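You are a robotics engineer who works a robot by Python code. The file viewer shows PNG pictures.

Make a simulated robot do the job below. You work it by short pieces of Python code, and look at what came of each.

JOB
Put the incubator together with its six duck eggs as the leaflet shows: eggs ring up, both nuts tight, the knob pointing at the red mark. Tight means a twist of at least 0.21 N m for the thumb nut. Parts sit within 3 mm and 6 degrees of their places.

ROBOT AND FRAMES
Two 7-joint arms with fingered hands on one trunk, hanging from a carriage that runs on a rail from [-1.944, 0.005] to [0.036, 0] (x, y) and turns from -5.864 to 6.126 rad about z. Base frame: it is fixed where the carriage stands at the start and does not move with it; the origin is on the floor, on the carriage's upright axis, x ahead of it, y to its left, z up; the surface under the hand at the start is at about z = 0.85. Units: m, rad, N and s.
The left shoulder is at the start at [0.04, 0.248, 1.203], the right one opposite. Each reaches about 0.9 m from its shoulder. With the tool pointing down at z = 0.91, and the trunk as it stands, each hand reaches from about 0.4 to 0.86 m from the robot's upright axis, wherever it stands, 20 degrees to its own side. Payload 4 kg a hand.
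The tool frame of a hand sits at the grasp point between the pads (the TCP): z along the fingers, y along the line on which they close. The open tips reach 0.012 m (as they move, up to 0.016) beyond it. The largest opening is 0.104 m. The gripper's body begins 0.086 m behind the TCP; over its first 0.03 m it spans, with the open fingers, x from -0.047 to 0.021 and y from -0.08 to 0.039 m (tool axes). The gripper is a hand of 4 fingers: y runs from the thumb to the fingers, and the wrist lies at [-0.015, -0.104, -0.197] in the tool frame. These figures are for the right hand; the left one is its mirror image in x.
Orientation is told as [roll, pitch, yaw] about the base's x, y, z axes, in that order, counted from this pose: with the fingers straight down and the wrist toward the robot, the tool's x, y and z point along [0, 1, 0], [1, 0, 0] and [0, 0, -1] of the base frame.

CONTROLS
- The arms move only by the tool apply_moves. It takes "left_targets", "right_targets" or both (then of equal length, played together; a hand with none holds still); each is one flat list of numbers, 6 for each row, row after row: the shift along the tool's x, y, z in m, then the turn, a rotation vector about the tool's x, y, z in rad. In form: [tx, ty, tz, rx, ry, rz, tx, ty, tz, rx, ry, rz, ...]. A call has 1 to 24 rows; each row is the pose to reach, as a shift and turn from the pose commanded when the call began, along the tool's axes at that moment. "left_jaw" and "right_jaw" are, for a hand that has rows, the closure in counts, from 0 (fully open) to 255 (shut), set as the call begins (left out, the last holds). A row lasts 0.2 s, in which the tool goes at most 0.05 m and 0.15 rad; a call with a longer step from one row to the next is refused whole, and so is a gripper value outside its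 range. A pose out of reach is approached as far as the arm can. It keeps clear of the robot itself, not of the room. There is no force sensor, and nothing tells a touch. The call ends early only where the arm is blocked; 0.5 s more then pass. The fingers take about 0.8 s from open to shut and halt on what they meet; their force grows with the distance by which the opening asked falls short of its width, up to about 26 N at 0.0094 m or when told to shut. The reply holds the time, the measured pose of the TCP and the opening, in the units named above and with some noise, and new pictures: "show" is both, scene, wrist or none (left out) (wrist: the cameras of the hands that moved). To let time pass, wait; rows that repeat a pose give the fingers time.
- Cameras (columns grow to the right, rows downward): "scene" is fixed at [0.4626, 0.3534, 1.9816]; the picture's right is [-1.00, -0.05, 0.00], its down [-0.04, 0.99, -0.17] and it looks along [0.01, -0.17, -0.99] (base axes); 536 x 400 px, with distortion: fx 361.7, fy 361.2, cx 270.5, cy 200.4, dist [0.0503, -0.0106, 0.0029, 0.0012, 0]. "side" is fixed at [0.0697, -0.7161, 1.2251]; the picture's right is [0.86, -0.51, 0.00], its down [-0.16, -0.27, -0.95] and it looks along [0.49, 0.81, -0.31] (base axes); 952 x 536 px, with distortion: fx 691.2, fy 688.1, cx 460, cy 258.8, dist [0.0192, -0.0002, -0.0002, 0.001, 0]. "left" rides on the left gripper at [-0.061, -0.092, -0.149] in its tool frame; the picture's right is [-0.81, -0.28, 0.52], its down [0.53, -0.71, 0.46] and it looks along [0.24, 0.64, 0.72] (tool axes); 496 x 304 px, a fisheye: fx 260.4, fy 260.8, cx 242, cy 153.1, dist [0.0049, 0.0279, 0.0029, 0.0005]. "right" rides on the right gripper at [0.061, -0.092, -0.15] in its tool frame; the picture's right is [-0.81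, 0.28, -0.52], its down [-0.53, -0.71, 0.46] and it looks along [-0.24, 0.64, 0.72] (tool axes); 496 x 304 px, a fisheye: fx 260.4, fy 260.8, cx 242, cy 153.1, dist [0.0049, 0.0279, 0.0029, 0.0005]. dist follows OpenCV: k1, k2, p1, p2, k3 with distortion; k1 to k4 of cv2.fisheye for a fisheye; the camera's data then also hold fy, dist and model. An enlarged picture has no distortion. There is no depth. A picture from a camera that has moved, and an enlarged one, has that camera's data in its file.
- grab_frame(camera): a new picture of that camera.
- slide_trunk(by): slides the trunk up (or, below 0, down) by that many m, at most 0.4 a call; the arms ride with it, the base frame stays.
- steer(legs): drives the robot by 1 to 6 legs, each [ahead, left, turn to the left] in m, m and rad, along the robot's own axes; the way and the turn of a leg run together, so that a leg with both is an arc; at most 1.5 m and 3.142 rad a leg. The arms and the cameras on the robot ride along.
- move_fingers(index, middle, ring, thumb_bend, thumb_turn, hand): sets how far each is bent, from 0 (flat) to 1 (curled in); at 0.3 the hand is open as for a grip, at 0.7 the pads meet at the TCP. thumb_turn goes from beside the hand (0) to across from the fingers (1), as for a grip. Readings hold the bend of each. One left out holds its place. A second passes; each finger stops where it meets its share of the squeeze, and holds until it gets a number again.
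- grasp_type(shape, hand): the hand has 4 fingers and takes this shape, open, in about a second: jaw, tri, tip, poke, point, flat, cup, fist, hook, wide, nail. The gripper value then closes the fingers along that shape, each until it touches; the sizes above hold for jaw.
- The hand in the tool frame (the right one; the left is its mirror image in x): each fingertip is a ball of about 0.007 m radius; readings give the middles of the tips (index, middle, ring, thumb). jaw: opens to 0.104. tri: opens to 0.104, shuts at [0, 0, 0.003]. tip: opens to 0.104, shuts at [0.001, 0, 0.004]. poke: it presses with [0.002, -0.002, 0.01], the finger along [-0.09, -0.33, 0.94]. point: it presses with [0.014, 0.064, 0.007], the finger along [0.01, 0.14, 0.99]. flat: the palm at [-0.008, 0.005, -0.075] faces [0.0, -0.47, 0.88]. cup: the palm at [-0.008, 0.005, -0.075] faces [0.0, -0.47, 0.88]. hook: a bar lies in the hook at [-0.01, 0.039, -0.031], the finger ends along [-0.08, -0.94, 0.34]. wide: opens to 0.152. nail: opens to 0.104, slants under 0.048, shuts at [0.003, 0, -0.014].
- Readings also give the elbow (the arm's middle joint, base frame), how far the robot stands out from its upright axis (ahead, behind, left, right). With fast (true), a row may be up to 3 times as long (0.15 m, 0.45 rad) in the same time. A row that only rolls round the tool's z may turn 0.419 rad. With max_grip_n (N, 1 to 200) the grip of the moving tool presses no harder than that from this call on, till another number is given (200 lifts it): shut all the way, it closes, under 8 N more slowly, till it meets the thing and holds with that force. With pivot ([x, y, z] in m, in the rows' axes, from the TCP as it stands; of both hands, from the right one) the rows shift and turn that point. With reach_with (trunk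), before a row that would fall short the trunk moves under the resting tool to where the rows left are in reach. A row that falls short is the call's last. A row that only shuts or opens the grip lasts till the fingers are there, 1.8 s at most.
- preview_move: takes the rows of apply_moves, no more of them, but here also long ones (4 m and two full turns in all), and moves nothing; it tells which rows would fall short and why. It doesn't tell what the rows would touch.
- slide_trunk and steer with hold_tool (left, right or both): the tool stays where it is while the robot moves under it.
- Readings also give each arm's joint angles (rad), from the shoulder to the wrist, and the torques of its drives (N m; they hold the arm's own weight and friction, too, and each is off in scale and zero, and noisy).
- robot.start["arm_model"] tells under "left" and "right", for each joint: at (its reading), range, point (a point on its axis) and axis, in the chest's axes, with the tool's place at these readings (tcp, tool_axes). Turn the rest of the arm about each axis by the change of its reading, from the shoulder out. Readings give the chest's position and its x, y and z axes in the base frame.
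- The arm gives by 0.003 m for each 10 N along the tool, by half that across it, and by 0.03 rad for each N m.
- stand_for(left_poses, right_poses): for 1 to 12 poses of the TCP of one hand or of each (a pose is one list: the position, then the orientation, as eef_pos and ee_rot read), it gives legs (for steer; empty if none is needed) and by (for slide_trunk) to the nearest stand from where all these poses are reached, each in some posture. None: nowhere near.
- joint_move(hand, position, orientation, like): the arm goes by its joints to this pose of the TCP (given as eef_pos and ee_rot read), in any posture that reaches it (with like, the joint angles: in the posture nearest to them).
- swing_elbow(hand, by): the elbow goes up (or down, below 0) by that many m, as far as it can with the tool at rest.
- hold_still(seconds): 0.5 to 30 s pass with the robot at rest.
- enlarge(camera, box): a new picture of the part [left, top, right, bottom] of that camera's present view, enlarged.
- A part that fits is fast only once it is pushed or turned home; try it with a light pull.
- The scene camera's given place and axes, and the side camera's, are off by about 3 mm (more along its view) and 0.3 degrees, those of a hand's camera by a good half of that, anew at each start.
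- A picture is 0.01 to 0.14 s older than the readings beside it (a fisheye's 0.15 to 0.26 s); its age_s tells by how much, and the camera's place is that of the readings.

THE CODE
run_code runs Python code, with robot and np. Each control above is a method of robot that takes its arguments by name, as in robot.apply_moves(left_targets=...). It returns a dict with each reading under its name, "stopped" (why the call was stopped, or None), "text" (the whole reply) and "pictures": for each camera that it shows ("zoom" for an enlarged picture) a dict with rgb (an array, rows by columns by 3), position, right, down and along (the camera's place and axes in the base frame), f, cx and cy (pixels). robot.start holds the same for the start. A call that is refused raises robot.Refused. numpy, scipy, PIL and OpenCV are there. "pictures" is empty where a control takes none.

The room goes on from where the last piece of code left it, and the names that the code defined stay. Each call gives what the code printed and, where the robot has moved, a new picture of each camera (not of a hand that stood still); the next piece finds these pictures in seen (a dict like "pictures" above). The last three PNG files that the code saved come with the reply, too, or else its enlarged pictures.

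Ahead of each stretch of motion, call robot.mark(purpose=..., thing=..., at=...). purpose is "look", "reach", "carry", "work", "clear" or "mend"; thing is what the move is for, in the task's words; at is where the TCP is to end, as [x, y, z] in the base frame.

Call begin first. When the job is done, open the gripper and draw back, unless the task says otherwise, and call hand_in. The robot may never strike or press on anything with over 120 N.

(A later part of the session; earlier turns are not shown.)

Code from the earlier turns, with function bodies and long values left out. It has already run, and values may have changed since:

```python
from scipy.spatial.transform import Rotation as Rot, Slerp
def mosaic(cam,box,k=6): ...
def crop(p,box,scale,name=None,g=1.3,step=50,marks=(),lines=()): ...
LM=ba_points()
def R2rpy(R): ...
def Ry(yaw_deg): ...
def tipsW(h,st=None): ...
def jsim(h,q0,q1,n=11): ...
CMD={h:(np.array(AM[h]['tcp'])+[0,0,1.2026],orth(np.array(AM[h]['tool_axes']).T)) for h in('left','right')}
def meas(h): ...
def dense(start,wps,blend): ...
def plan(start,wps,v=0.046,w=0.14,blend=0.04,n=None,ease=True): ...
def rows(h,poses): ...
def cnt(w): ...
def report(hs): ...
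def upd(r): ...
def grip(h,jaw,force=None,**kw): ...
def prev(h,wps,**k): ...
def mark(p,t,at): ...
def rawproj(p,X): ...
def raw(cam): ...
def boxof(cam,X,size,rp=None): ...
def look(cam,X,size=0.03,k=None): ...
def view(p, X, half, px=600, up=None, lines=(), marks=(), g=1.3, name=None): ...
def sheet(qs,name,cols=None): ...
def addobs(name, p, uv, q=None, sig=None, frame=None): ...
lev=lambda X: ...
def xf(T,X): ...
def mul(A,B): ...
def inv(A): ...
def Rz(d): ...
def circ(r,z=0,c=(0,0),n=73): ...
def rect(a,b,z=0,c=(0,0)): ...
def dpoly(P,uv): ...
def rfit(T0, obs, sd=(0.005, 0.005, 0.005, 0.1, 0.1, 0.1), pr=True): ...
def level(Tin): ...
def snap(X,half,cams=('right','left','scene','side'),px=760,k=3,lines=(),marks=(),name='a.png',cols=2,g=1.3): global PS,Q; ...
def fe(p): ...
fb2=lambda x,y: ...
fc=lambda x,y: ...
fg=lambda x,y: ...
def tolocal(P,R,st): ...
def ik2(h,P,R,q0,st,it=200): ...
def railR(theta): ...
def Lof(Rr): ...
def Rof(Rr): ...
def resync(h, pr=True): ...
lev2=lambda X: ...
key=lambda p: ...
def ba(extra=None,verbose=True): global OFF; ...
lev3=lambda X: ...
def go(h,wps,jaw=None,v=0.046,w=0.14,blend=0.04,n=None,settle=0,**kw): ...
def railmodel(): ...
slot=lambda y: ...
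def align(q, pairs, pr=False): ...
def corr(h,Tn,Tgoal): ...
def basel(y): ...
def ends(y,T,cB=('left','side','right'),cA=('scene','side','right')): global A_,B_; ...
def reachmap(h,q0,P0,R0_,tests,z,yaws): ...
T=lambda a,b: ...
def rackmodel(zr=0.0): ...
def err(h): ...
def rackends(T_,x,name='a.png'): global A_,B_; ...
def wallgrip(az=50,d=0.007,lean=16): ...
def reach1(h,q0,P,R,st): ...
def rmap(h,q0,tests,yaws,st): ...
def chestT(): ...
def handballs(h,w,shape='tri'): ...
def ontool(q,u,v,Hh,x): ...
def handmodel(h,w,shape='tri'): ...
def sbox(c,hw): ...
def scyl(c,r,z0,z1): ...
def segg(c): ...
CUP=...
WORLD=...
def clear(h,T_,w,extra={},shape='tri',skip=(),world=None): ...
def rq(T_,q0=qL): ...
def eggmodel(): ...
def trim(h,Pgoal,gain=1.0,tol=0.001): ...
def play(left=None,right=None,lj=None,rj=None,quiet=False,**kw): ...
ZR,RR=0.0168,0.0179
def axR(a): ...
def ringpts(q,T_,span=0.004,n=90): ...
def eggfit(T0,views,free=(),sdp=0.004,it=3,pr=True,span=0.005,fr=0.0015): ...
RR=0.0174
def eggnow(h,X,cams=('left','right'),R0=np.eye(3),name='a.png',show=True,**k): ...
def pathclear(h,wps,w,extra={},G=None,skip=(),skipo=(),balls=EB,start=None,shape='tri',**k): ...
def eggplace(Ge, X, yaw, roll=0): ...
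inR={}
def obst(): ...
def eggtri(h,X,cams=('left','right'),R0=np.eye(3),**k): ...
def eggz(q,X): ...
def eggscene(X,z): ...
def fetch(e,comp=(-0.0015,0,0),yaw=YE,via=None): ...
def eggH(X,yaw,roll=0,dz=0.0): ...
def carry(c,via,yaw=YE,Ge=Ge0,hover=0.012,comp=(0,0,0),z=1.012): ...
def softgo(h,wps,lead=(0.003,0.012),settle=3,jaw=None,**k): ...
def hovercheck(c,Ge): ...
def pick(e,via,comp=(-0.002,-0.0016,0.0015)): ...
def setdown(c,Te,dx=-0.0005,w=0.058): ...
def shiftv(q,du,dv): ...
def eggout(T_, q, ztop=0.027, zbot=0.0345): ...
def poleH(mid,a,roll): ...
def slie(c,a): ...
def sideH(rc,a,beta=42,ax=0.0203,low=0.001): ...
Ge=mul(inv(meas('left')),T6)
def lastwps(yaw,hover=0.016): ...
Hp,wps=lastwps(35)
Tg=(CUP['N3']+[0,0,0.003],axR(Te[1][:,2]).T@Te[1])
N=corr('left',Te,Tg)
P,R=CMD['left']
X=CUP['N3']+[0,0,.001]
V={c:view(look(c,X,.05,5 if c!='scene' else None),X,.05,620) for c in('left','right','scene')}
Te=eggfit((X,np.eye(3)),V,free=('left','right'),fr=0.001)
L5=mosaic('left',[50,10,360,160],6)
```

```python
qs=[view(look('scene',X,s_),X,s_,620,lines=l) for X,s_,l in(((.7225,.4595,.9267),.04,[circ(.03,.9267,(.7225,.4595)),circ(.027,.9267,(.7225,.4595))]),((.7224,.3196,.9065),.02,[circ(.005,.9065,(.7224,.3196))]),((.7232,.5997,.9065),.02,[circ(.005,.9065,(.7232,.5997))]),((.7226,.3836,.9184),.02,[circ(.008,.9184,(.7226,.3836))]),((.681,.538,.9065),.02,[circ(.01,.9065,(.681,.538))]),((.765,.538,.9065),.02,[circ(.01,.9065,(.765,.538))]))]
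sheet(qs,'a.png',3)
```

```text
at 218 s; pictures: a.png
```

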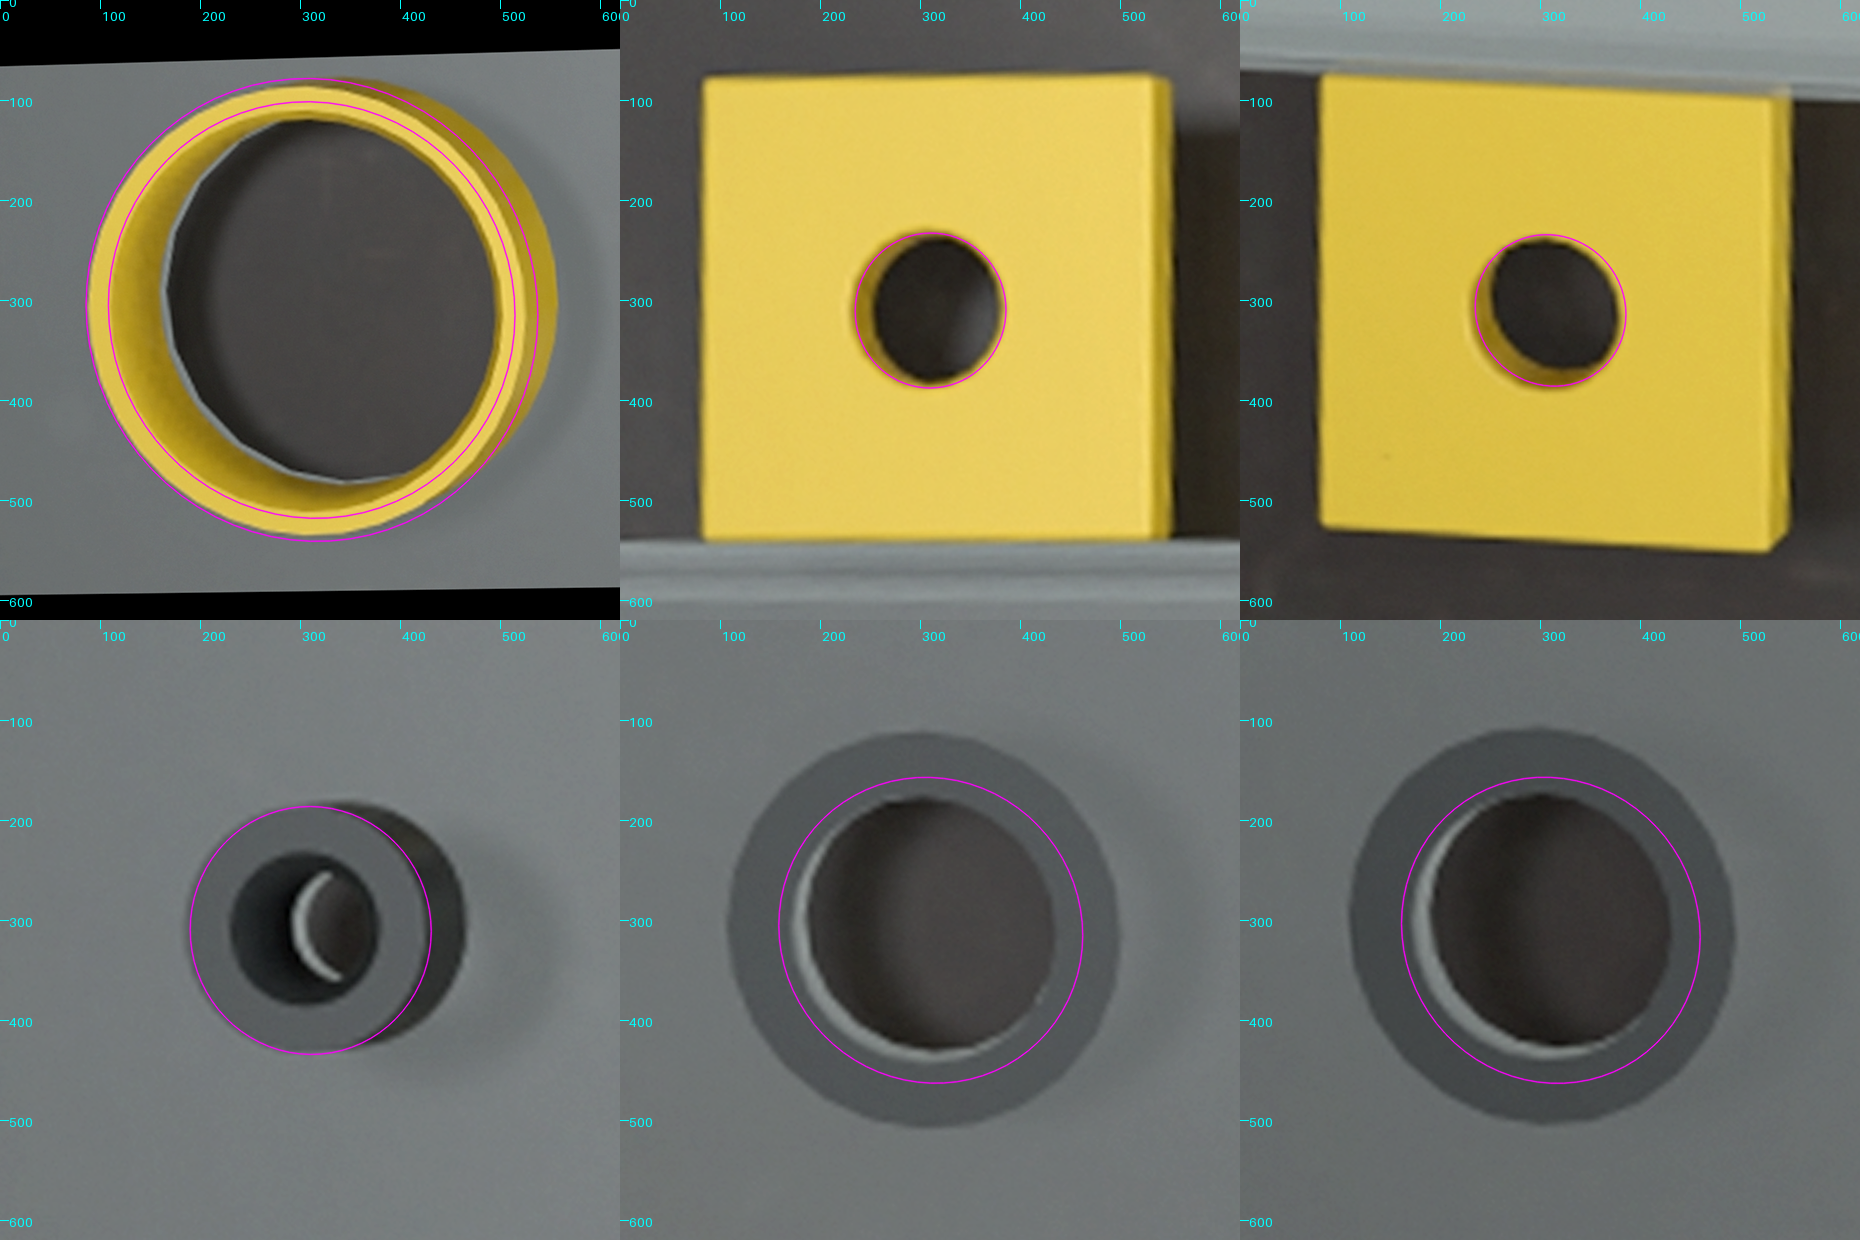

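```python
TL0=(np.array([0.7230,0.4596,0.9065]),Rz(-0.18))
HL=(TL0[0]+[0.001,0,0.0148],Ry(0))
P,R=CMD['left']; Rm=Slerp([0,1],Rot.from_matrix([R,HL[1]]))
w1=[(P+[0.002,0.003,0.055],R)]
w2=[(np.array([0.535,0.235,1.03]),Rm(0.25).as_matrix()),(np.array([0.62,0.36,1.02]),Rm(0.8).as_matrix()),(HL[0]+[0,0,0.07],HL[1]),(HL[0]+[-0.001,0,0.016],HL[1])]
WORLD['collar']=scyl((.723,.4596),.0291,.9,.927)
pathclear('left',w1,0.056,obst(),skip=('base',)); pathclear('left',w2,0.076,obst(),skip=('base',),start=w1[0],blend=0.03)
prev('left',w1+w2+[HL],blend=0.02)
go('left',w1,v=0.03,quiet=True)
mark('reach','lid',HL[0])
go('left',w2,jaw=cnt(0.074),blend=0.03,settle=3)
snap(TL0[0]+[0,0,.015],0.06,cams=('left','right'),k=5,px=800,lines=[circ(.0291,.9267,TL0[0][:2])],marks=list(tipsW('left')[[0,1,3]]))
for k,X in CUP.items():
    V={c:view(look(c,X,.04,5 if c!='scene' else None),X,.04,500) for c in('right','scene')}
    Te=eggfit((X,np.eye(3)),V,free=('right',),fr=0.001,pr=False); print(k,np.round((Te[0]-X)*1000,1),np.round(np.degrees(Te[1][:2,2]),1))
snap(np.array([0.535,0.15,0.92]),0.13,cams=('scene','right'),k=4,px=800,name='b.png')
```

```text
clear hand (3.0, 'N3', 0) load None of 7
clear hand (9.5, 'collar', 42) load None of 43
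13 every row is in reach
left fingertips at the last pose, as now bent (base frame): [[0.759, 0.45, 0.917], [0.759, 0.468, 0.917], [0.717, 0.484, 0.978], [0.688, 0.459, 0.918]]
left t 222.3 P [0.7239 0.4619 0.9386] rpy [-0.1 -0.1 -0.1] err mm [0.9 2.3 1.3] deg [-0.06 -0.11 -0.06] w 0.0725 q [1.326, 0.998, -1.379, 1.173, 1.326, -0.869, 0.215]
   tips [[-0.0088, 0.0439, 0.0037], [0.0091, 0.0442, 0.0043], [0.0256, -0.0064, -0.0545], [-0.0001, -0.0453, 0.0029]] bend [0.42, 0.42, 0.95, 0.42, 0.99] tq [16.68, 2.14, 7.82, 0.35, -0.14, 0.75, -0.04]
N1 [-0.7 -0.1  1. ] [0.1 0. ]
N2 [-0.8 -0.2  1.3] [0.8 0.2]
N3 [ 0.5 -0.3  1.7] [-1.5  0.1]
F1 [1.2 1.1 0.8] [ 0.2 -0.1]
F2 [-0.1  0.9  1.2] [0.2 0.2]
F3 [1.1 1.  1.5] [0.1 0.2]
at 222 s; pictures: scene, left, side, a.png, b.png
```

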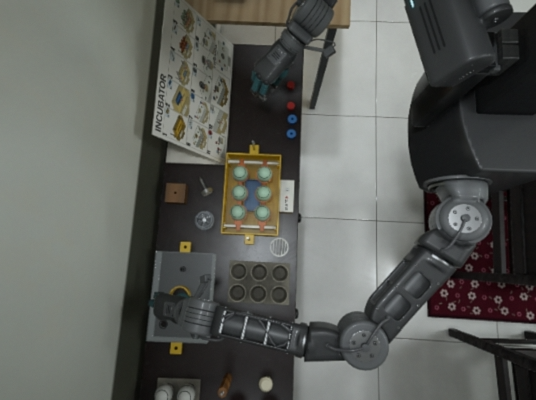

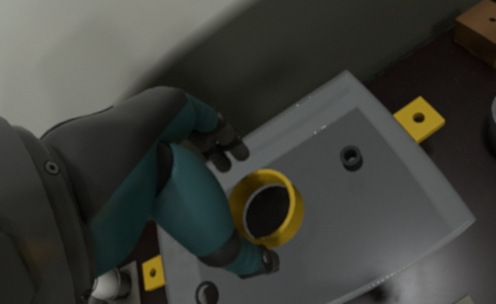

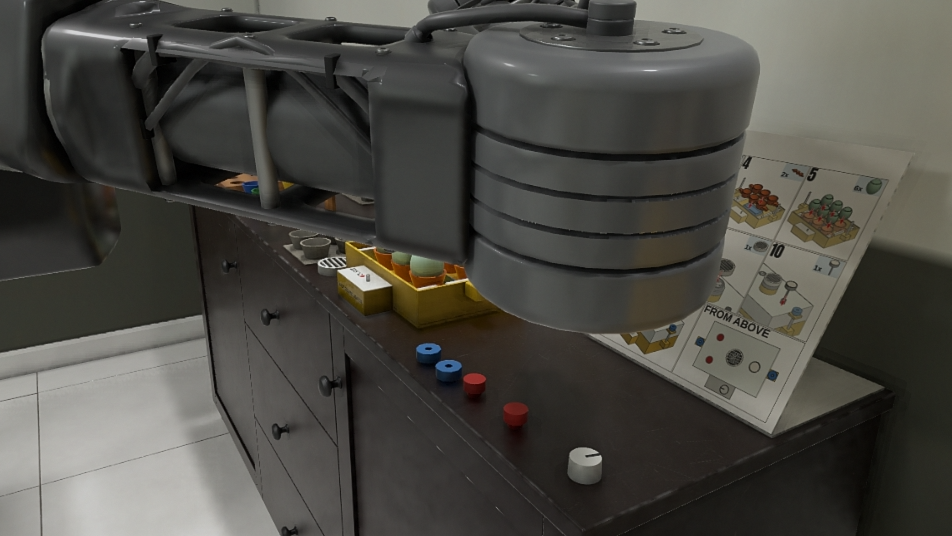

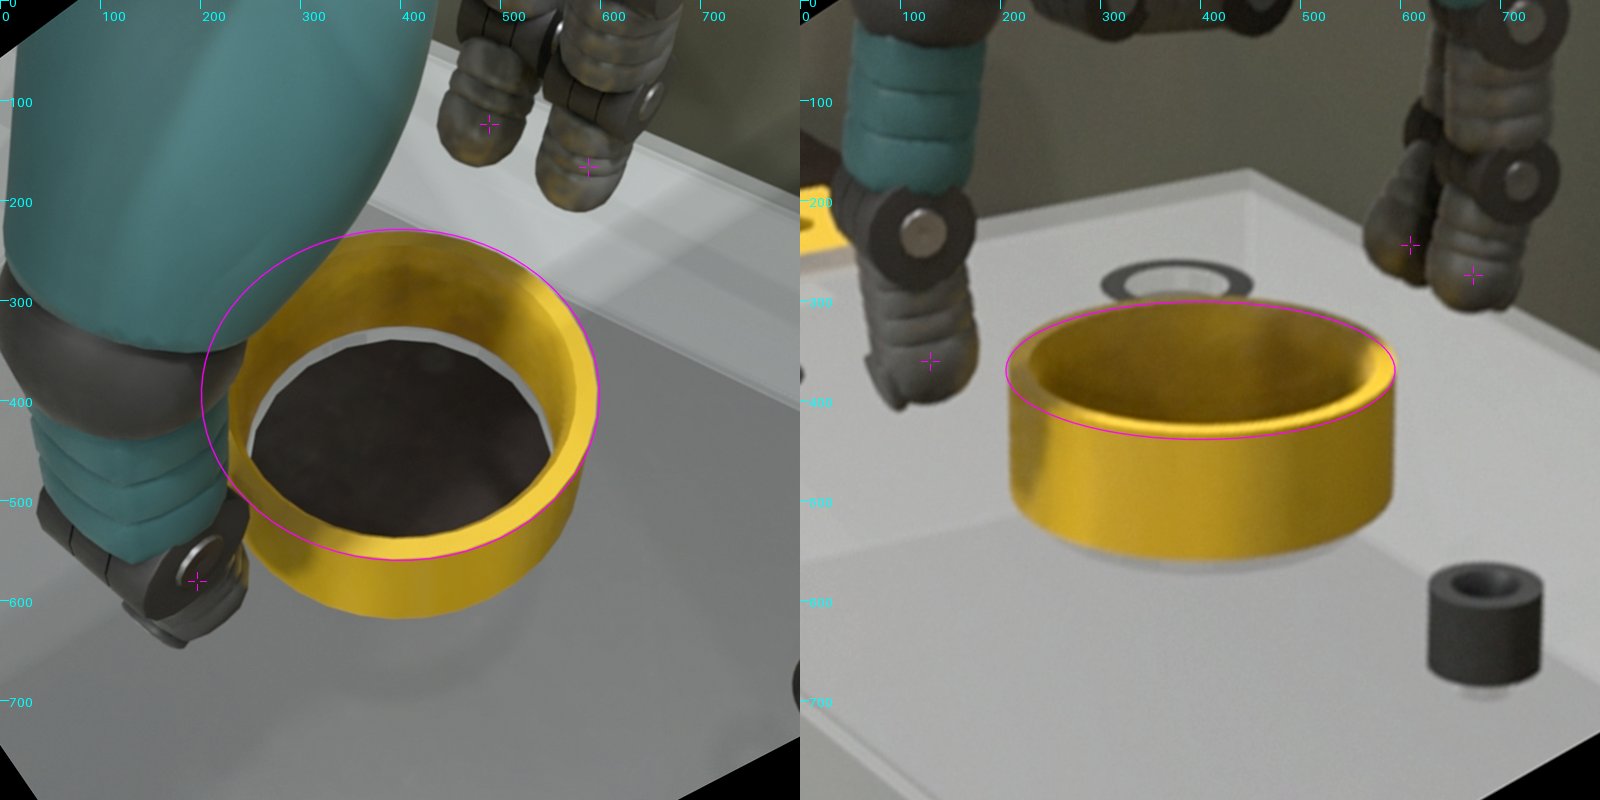

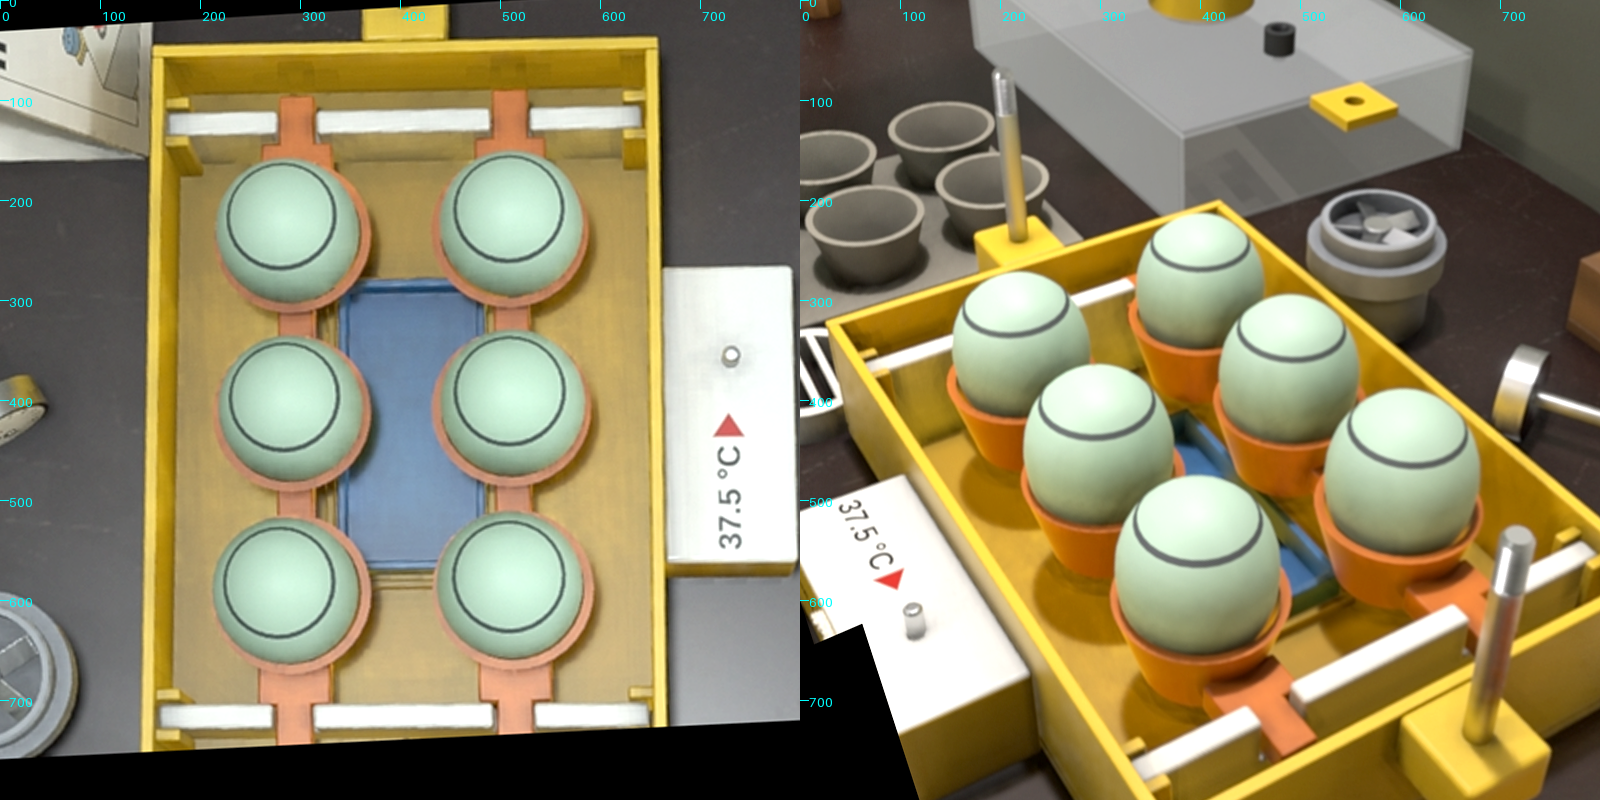

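```python
go('left',[(HL[0]+[-0.0008,-0.0016,-0.0006],HL[1])],v=0.008,quiet=True)
trim('left',HL[0],gain=0.6,tol=0.0022)
play(left=[CMD['left']],lj=255,max_grip_n=26)
LIDM=[circ(.0291,.0202),rect(.085,.125,0),rect(.085,.125,-.0565)]+[circ(.005,0,(0,y)) for y in(-.14,.14)]+[rect(.015,.015,0,(0,y)) for y in(-.14,.14)]
snap(TL0[0]+[0,0,.015],0.06,cams=('left','right'),k=5,px=800,lines=[xf(TL0,m) for m in LIDM],marks=list(tipsW('left')[[0,1,3]]))
```

```text
trim [-0.2 -1.8 -1.2] -> [-0.2 -1.8 -1.2]
left t 224.6 P [0.7234 0.458  0.9201] rpy [-0.1  0.   0. ] err mm [ 0.2  0.  -0.6] deg [-0.06  0.    0.  ] w 0.0492 q [1.299, 0.984, -1.382, 1.162, 1.314, -0.84, 0.225]
   tips [[-0.0089, 0.0287, 0.0042], [0.009, 0.03, 0.0034], [0.0253, -0.0072, -0.0567], [0.0003, -0.0365, 0.0025]] bend [0.53, 0.53, 0.96, 0.5, 1.0] tq [15.98, 2.48, 8.47, 0.71, -0.17, 0.84, 0.04]
at 225 s; pictures: scene, left, side, a.png
```

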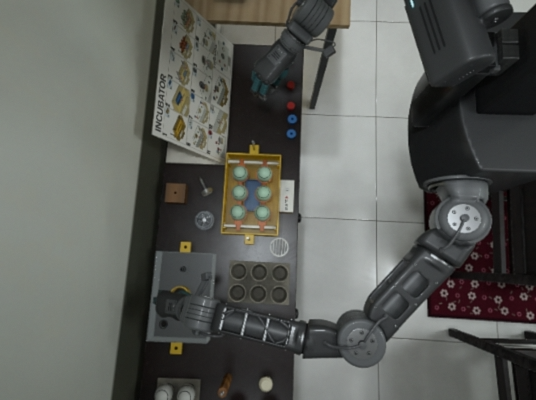

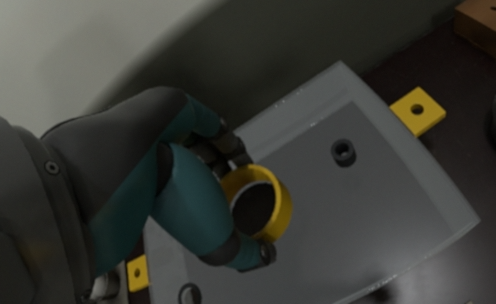

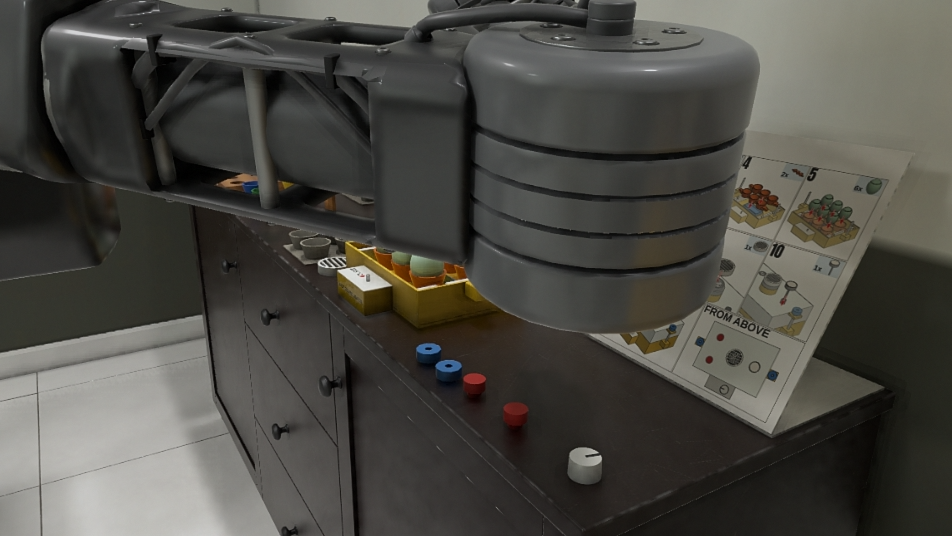

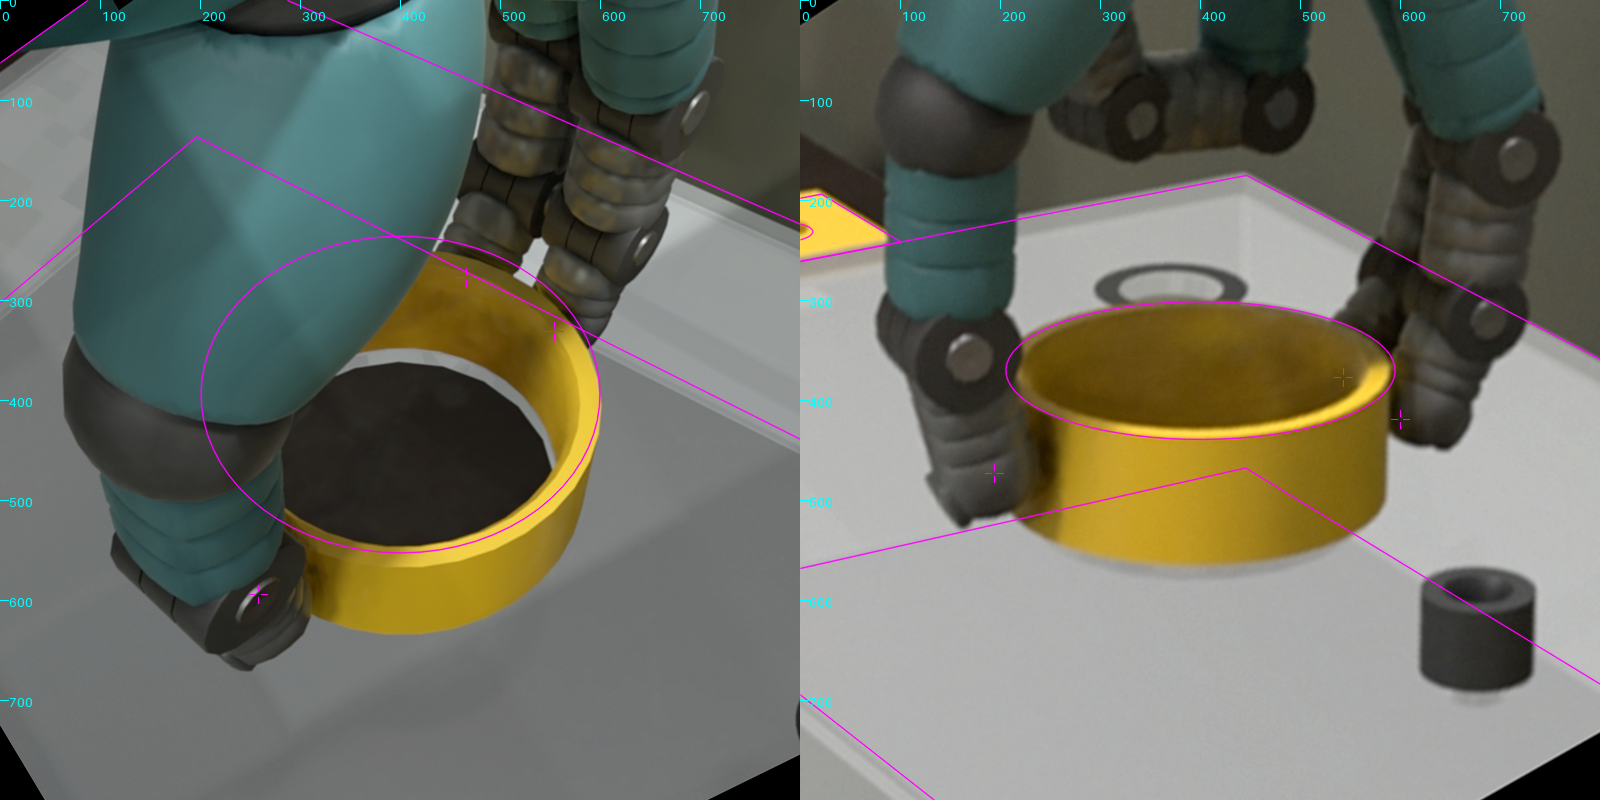

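```python
mark('carry','lid',[0.537,0.149,0.976])
P,R=CMD['left']
play(left=[(P+[0,0,z],R) for z in(0.0,0.001,0.004,0.009,0.014,0.016,0.016,0.016,0.016)])
def earviews(T_,camsR=('scene','left','right'),camsL=('scene','left','right'),half=0.024,px=520,lines=None,name='a.png',marks=()):
    global EA,EB_
    L=[xf(T_,m) for m in LIDM] if lines is None else lines
    EA=dict(snap(xf(T_,[0,-.14,0]),half,cams=camsR,k=6,px=px,lines=L,cols=3,marks=marks)); EB_=dict(snap(xf(T_,[0,.14,0]),half,cams=camsL,k=6,px=px,lines=L,cols=3,marks=marks))
    sheet(list(EA.values())+list(EB_.values()),name,3)
T1=(TL0[0]+[-0.0015,0,0.015],TL0[1]); earviews(T1)
```

```text
left t 226.6 P [0.7228 0.4561 0.9362] rpy [-0.1 -0.1  0. ] err mm [-0.4 -1.9 -0.5] deg [-0.06 -0.11 -0.  ] w 0.043 q [1.318, 0.995, -1.37, 1.182, 1.311, -0.871, 0.23]
   tips [[-0.0089, 0.0287, 0.0042], [0.009, 0.0286, 0.0038], [0.0245, -0.0052, -0.065], [0.0002, -0.0341, 0.0033]] bend [0.53, 0.53, 1.0, 0.55, 1.0] tq [17.75, 2.15, 9.47, 0.38, -0.07, 1.02, 0.0]
at 227 s; pictures: scene, left, side, a.png
```

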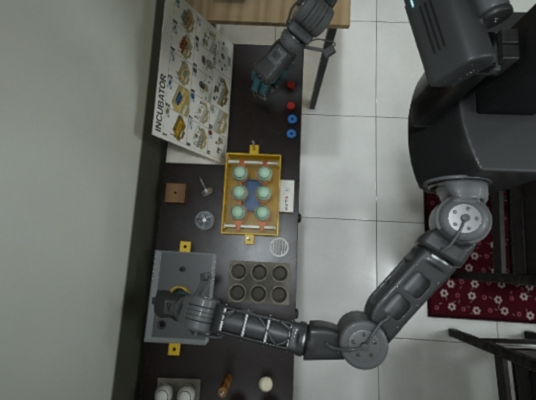

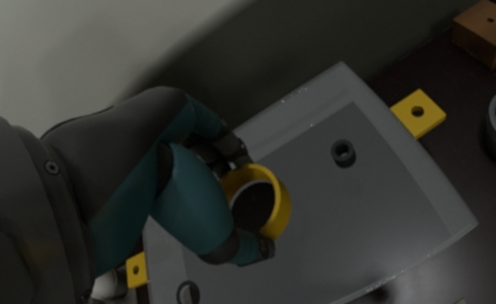

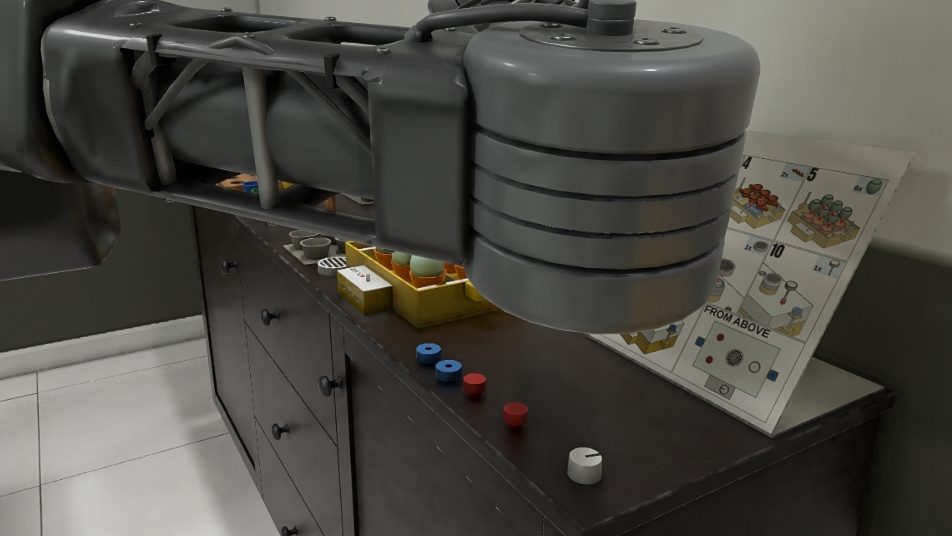

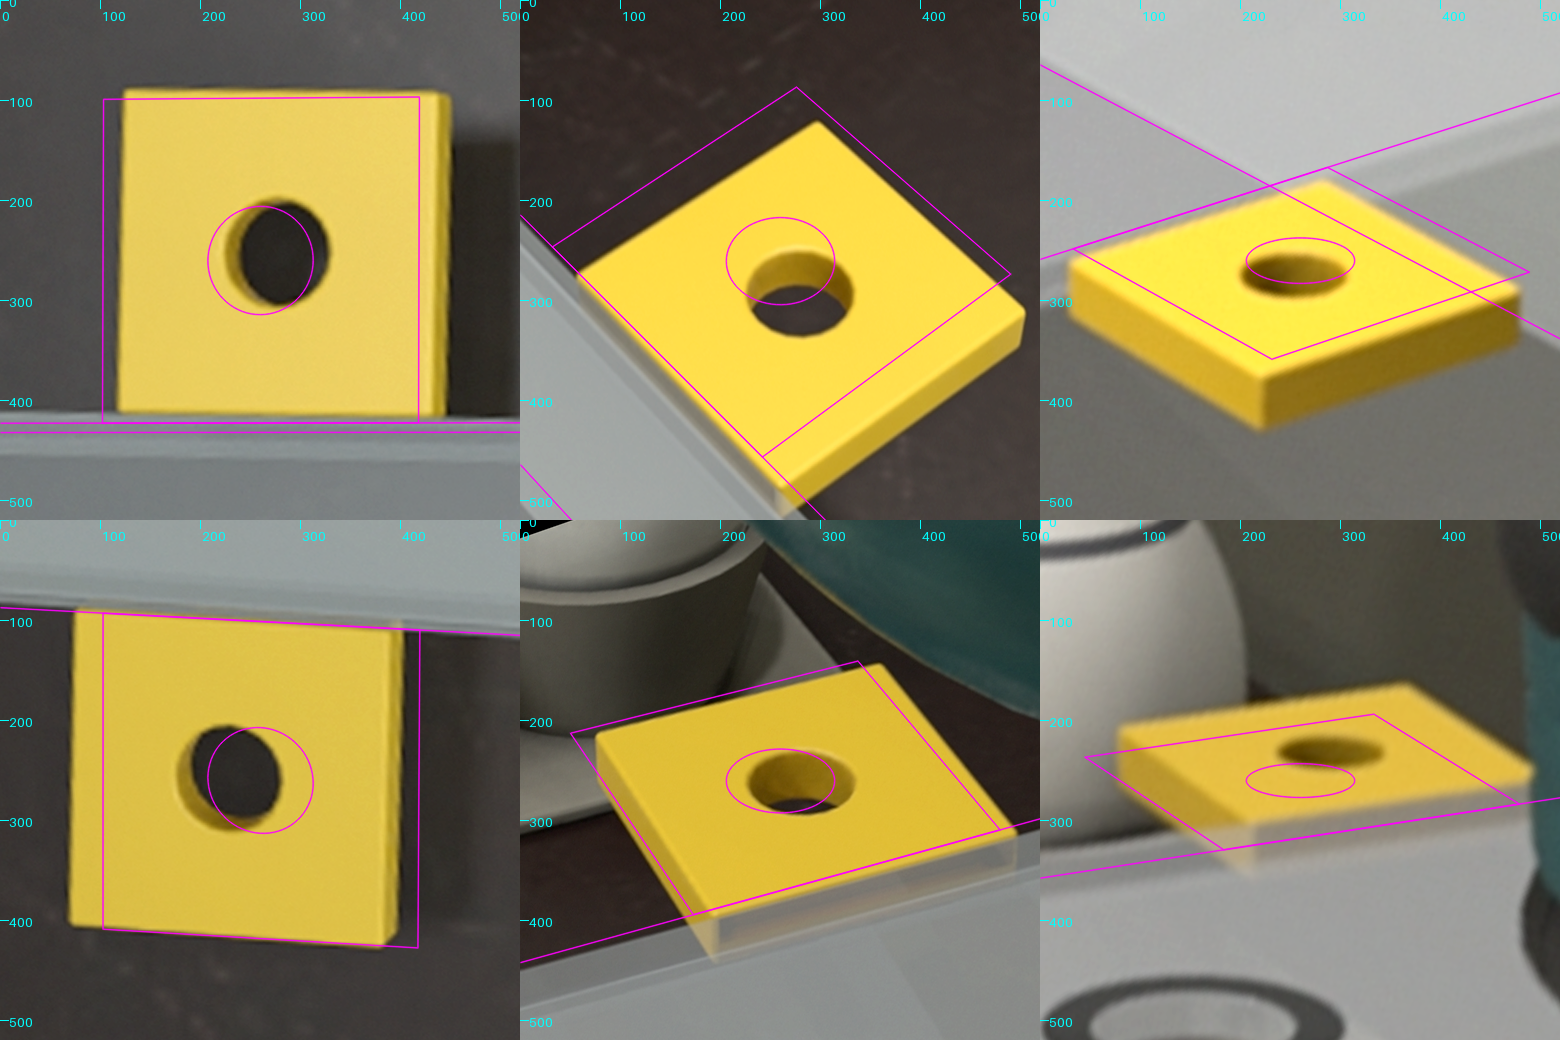

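```python
hA,hB=(0,-.14,0),(0,.14,0)
obs=[(EA['scene'],(276,251),hA),(EA['right'],(254,275),hA),(EB_['scene'],(229,258),hB),(EB_['right'],(291,231),hB),(dict(EA['left'],wt=.4),(280,291),hA),(dict(EB_['left'],wt=.4),(282,263),hB)]
T2=rfit(T1,obs,sd=(.005,.005,.005,.1,.02,.1))
snap(T2[0]+[0,0,.015],0.06,cams=('left','right'),k=5,px=700,lines=[xf(T2,m) for m in LIDM[:1]],marks=list(tipsW('left')[[0,1,3]]))
qa=snap(T2[0]+[0,0,-.02],(0.17),cams=('right',),k=4,px=1400,lines=[xf(T2,m) for m in LIDM],name='b.png',cols=1)['right']
```

```text
fit [0.722  0.4588 0.9222] rot [ 0.7  0.  -1. ] res mm [ 0.1  0.1 -0.1  0.1 -0.1 -0.2 -0.3  0.2 -0.2 -0.7  0.2 -0.7]
at 227 s; pictures: a.png, b.png
```

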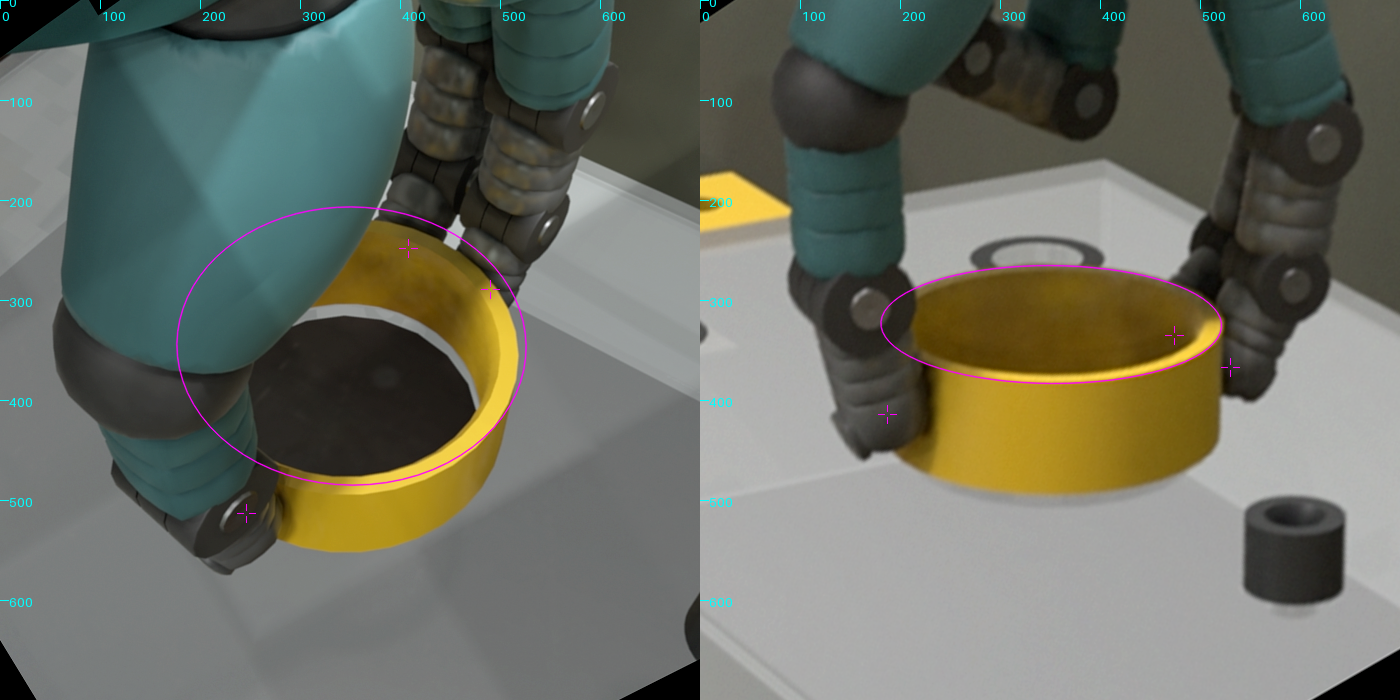

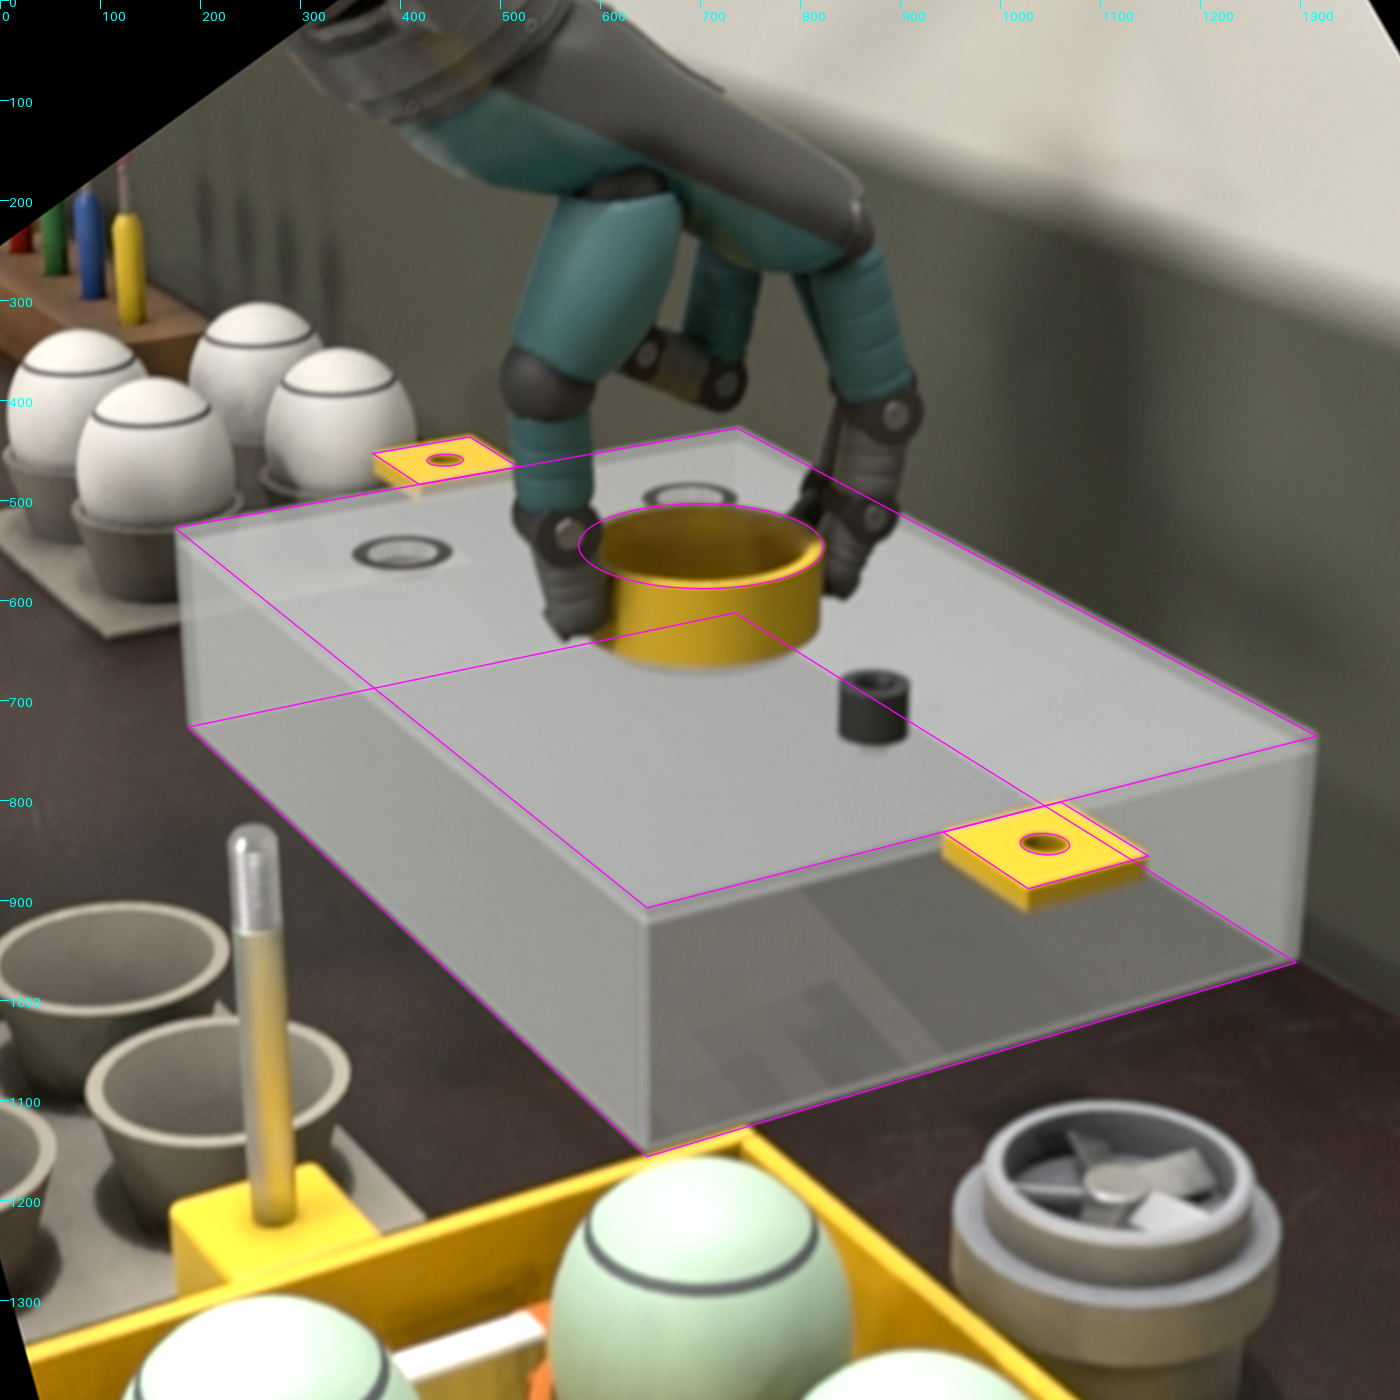

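```python
GL=mul(inv(T2),meas('left'))
TB=(np.array([0.5347,0.150,0.9625]),Rz(-0.16))
Hg=mul(TB,GL); print(Hg[0],np.degrees(R2rpy(Hg[1])))
P,R=CMD['left']
wps=[(np.array([P[0]-0.005,P[1]-0.005,1.072]),R),(np.array([Hg[0][0],Hg[0][1],1.075]),Hg[1]),(Hg[0]+[0,0,0.029],Hg[1])]
LB=np.array([[x,y,-.0565,0.001] for x in np.linspace(-.085,.085,9) for y in(-.125,.125)]+[[x,y,-.0565,0.001] for y in np.linspace(-.125,.125,13) for x in(-.085,.085)])
LB=np.r_[LB,LB+[0,0,.025,0]]
pathclear('left',wps,0.045,obst(),inv(GL),skip=('lid','collar'),skipo=('lid','collar','table'),balls=LB,blend=0.035)
prev('left',wps+[Hg],blend=0.035)
go('left',wps,v=0.036,blend=0.035,settle=3)
T1=mul(meas('left'),inv(GL)); print(T1[0])
STUD=[circ(.004,z,LM[k][:2]) for k in('studR','studL') for z in(0.9755,)]
earviews(T1,lines=[xf(T1,m) for m in LIDM[3:]]+STUD,half=0.026)
```

```text
[0.5355 0.1474 0.9765] [-0.7635 -0.1096  0.8086]
clear hand (50.3, 'F2', 54) load (9.7, 'studL', 49) of 55
14 every row is in reach
left fingertips at the last pose, as now bent (base frame): [[0.565, 0.139, 0.973], [0.564, 0.157, 0.972], [0.53, 0.173, 1.041], [0.501, 0.147, 0.973]]
left t 230.7 P [0.5362 0.1469 1.0054] rpy [-0.7  0.1  0.6] err mm [ 0.7 -0.5 -0.1] deg [ 0.07  0.17 -0.24] w 0.0427 q [1.466, 0.915, -1.463, 2.171, 0.916, -1.422, 1.295]
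   tips [[-0.0089, 0.0287, 0.0042], [0.009, 0.0286, 0.0038], [0.0245, -0.0052, -0.065], [0.0002, -0.0341, 0.0033]] bend [0.53, 0.53, 1.0, 0.55, 1.0] tq [14.58, 0.39, 9.66, -0.06, -0.76, 0.38, 0.0]
[0.5354 0.1495 0.9914]
at 231 s; pictures: scene, left, side, a.png
```

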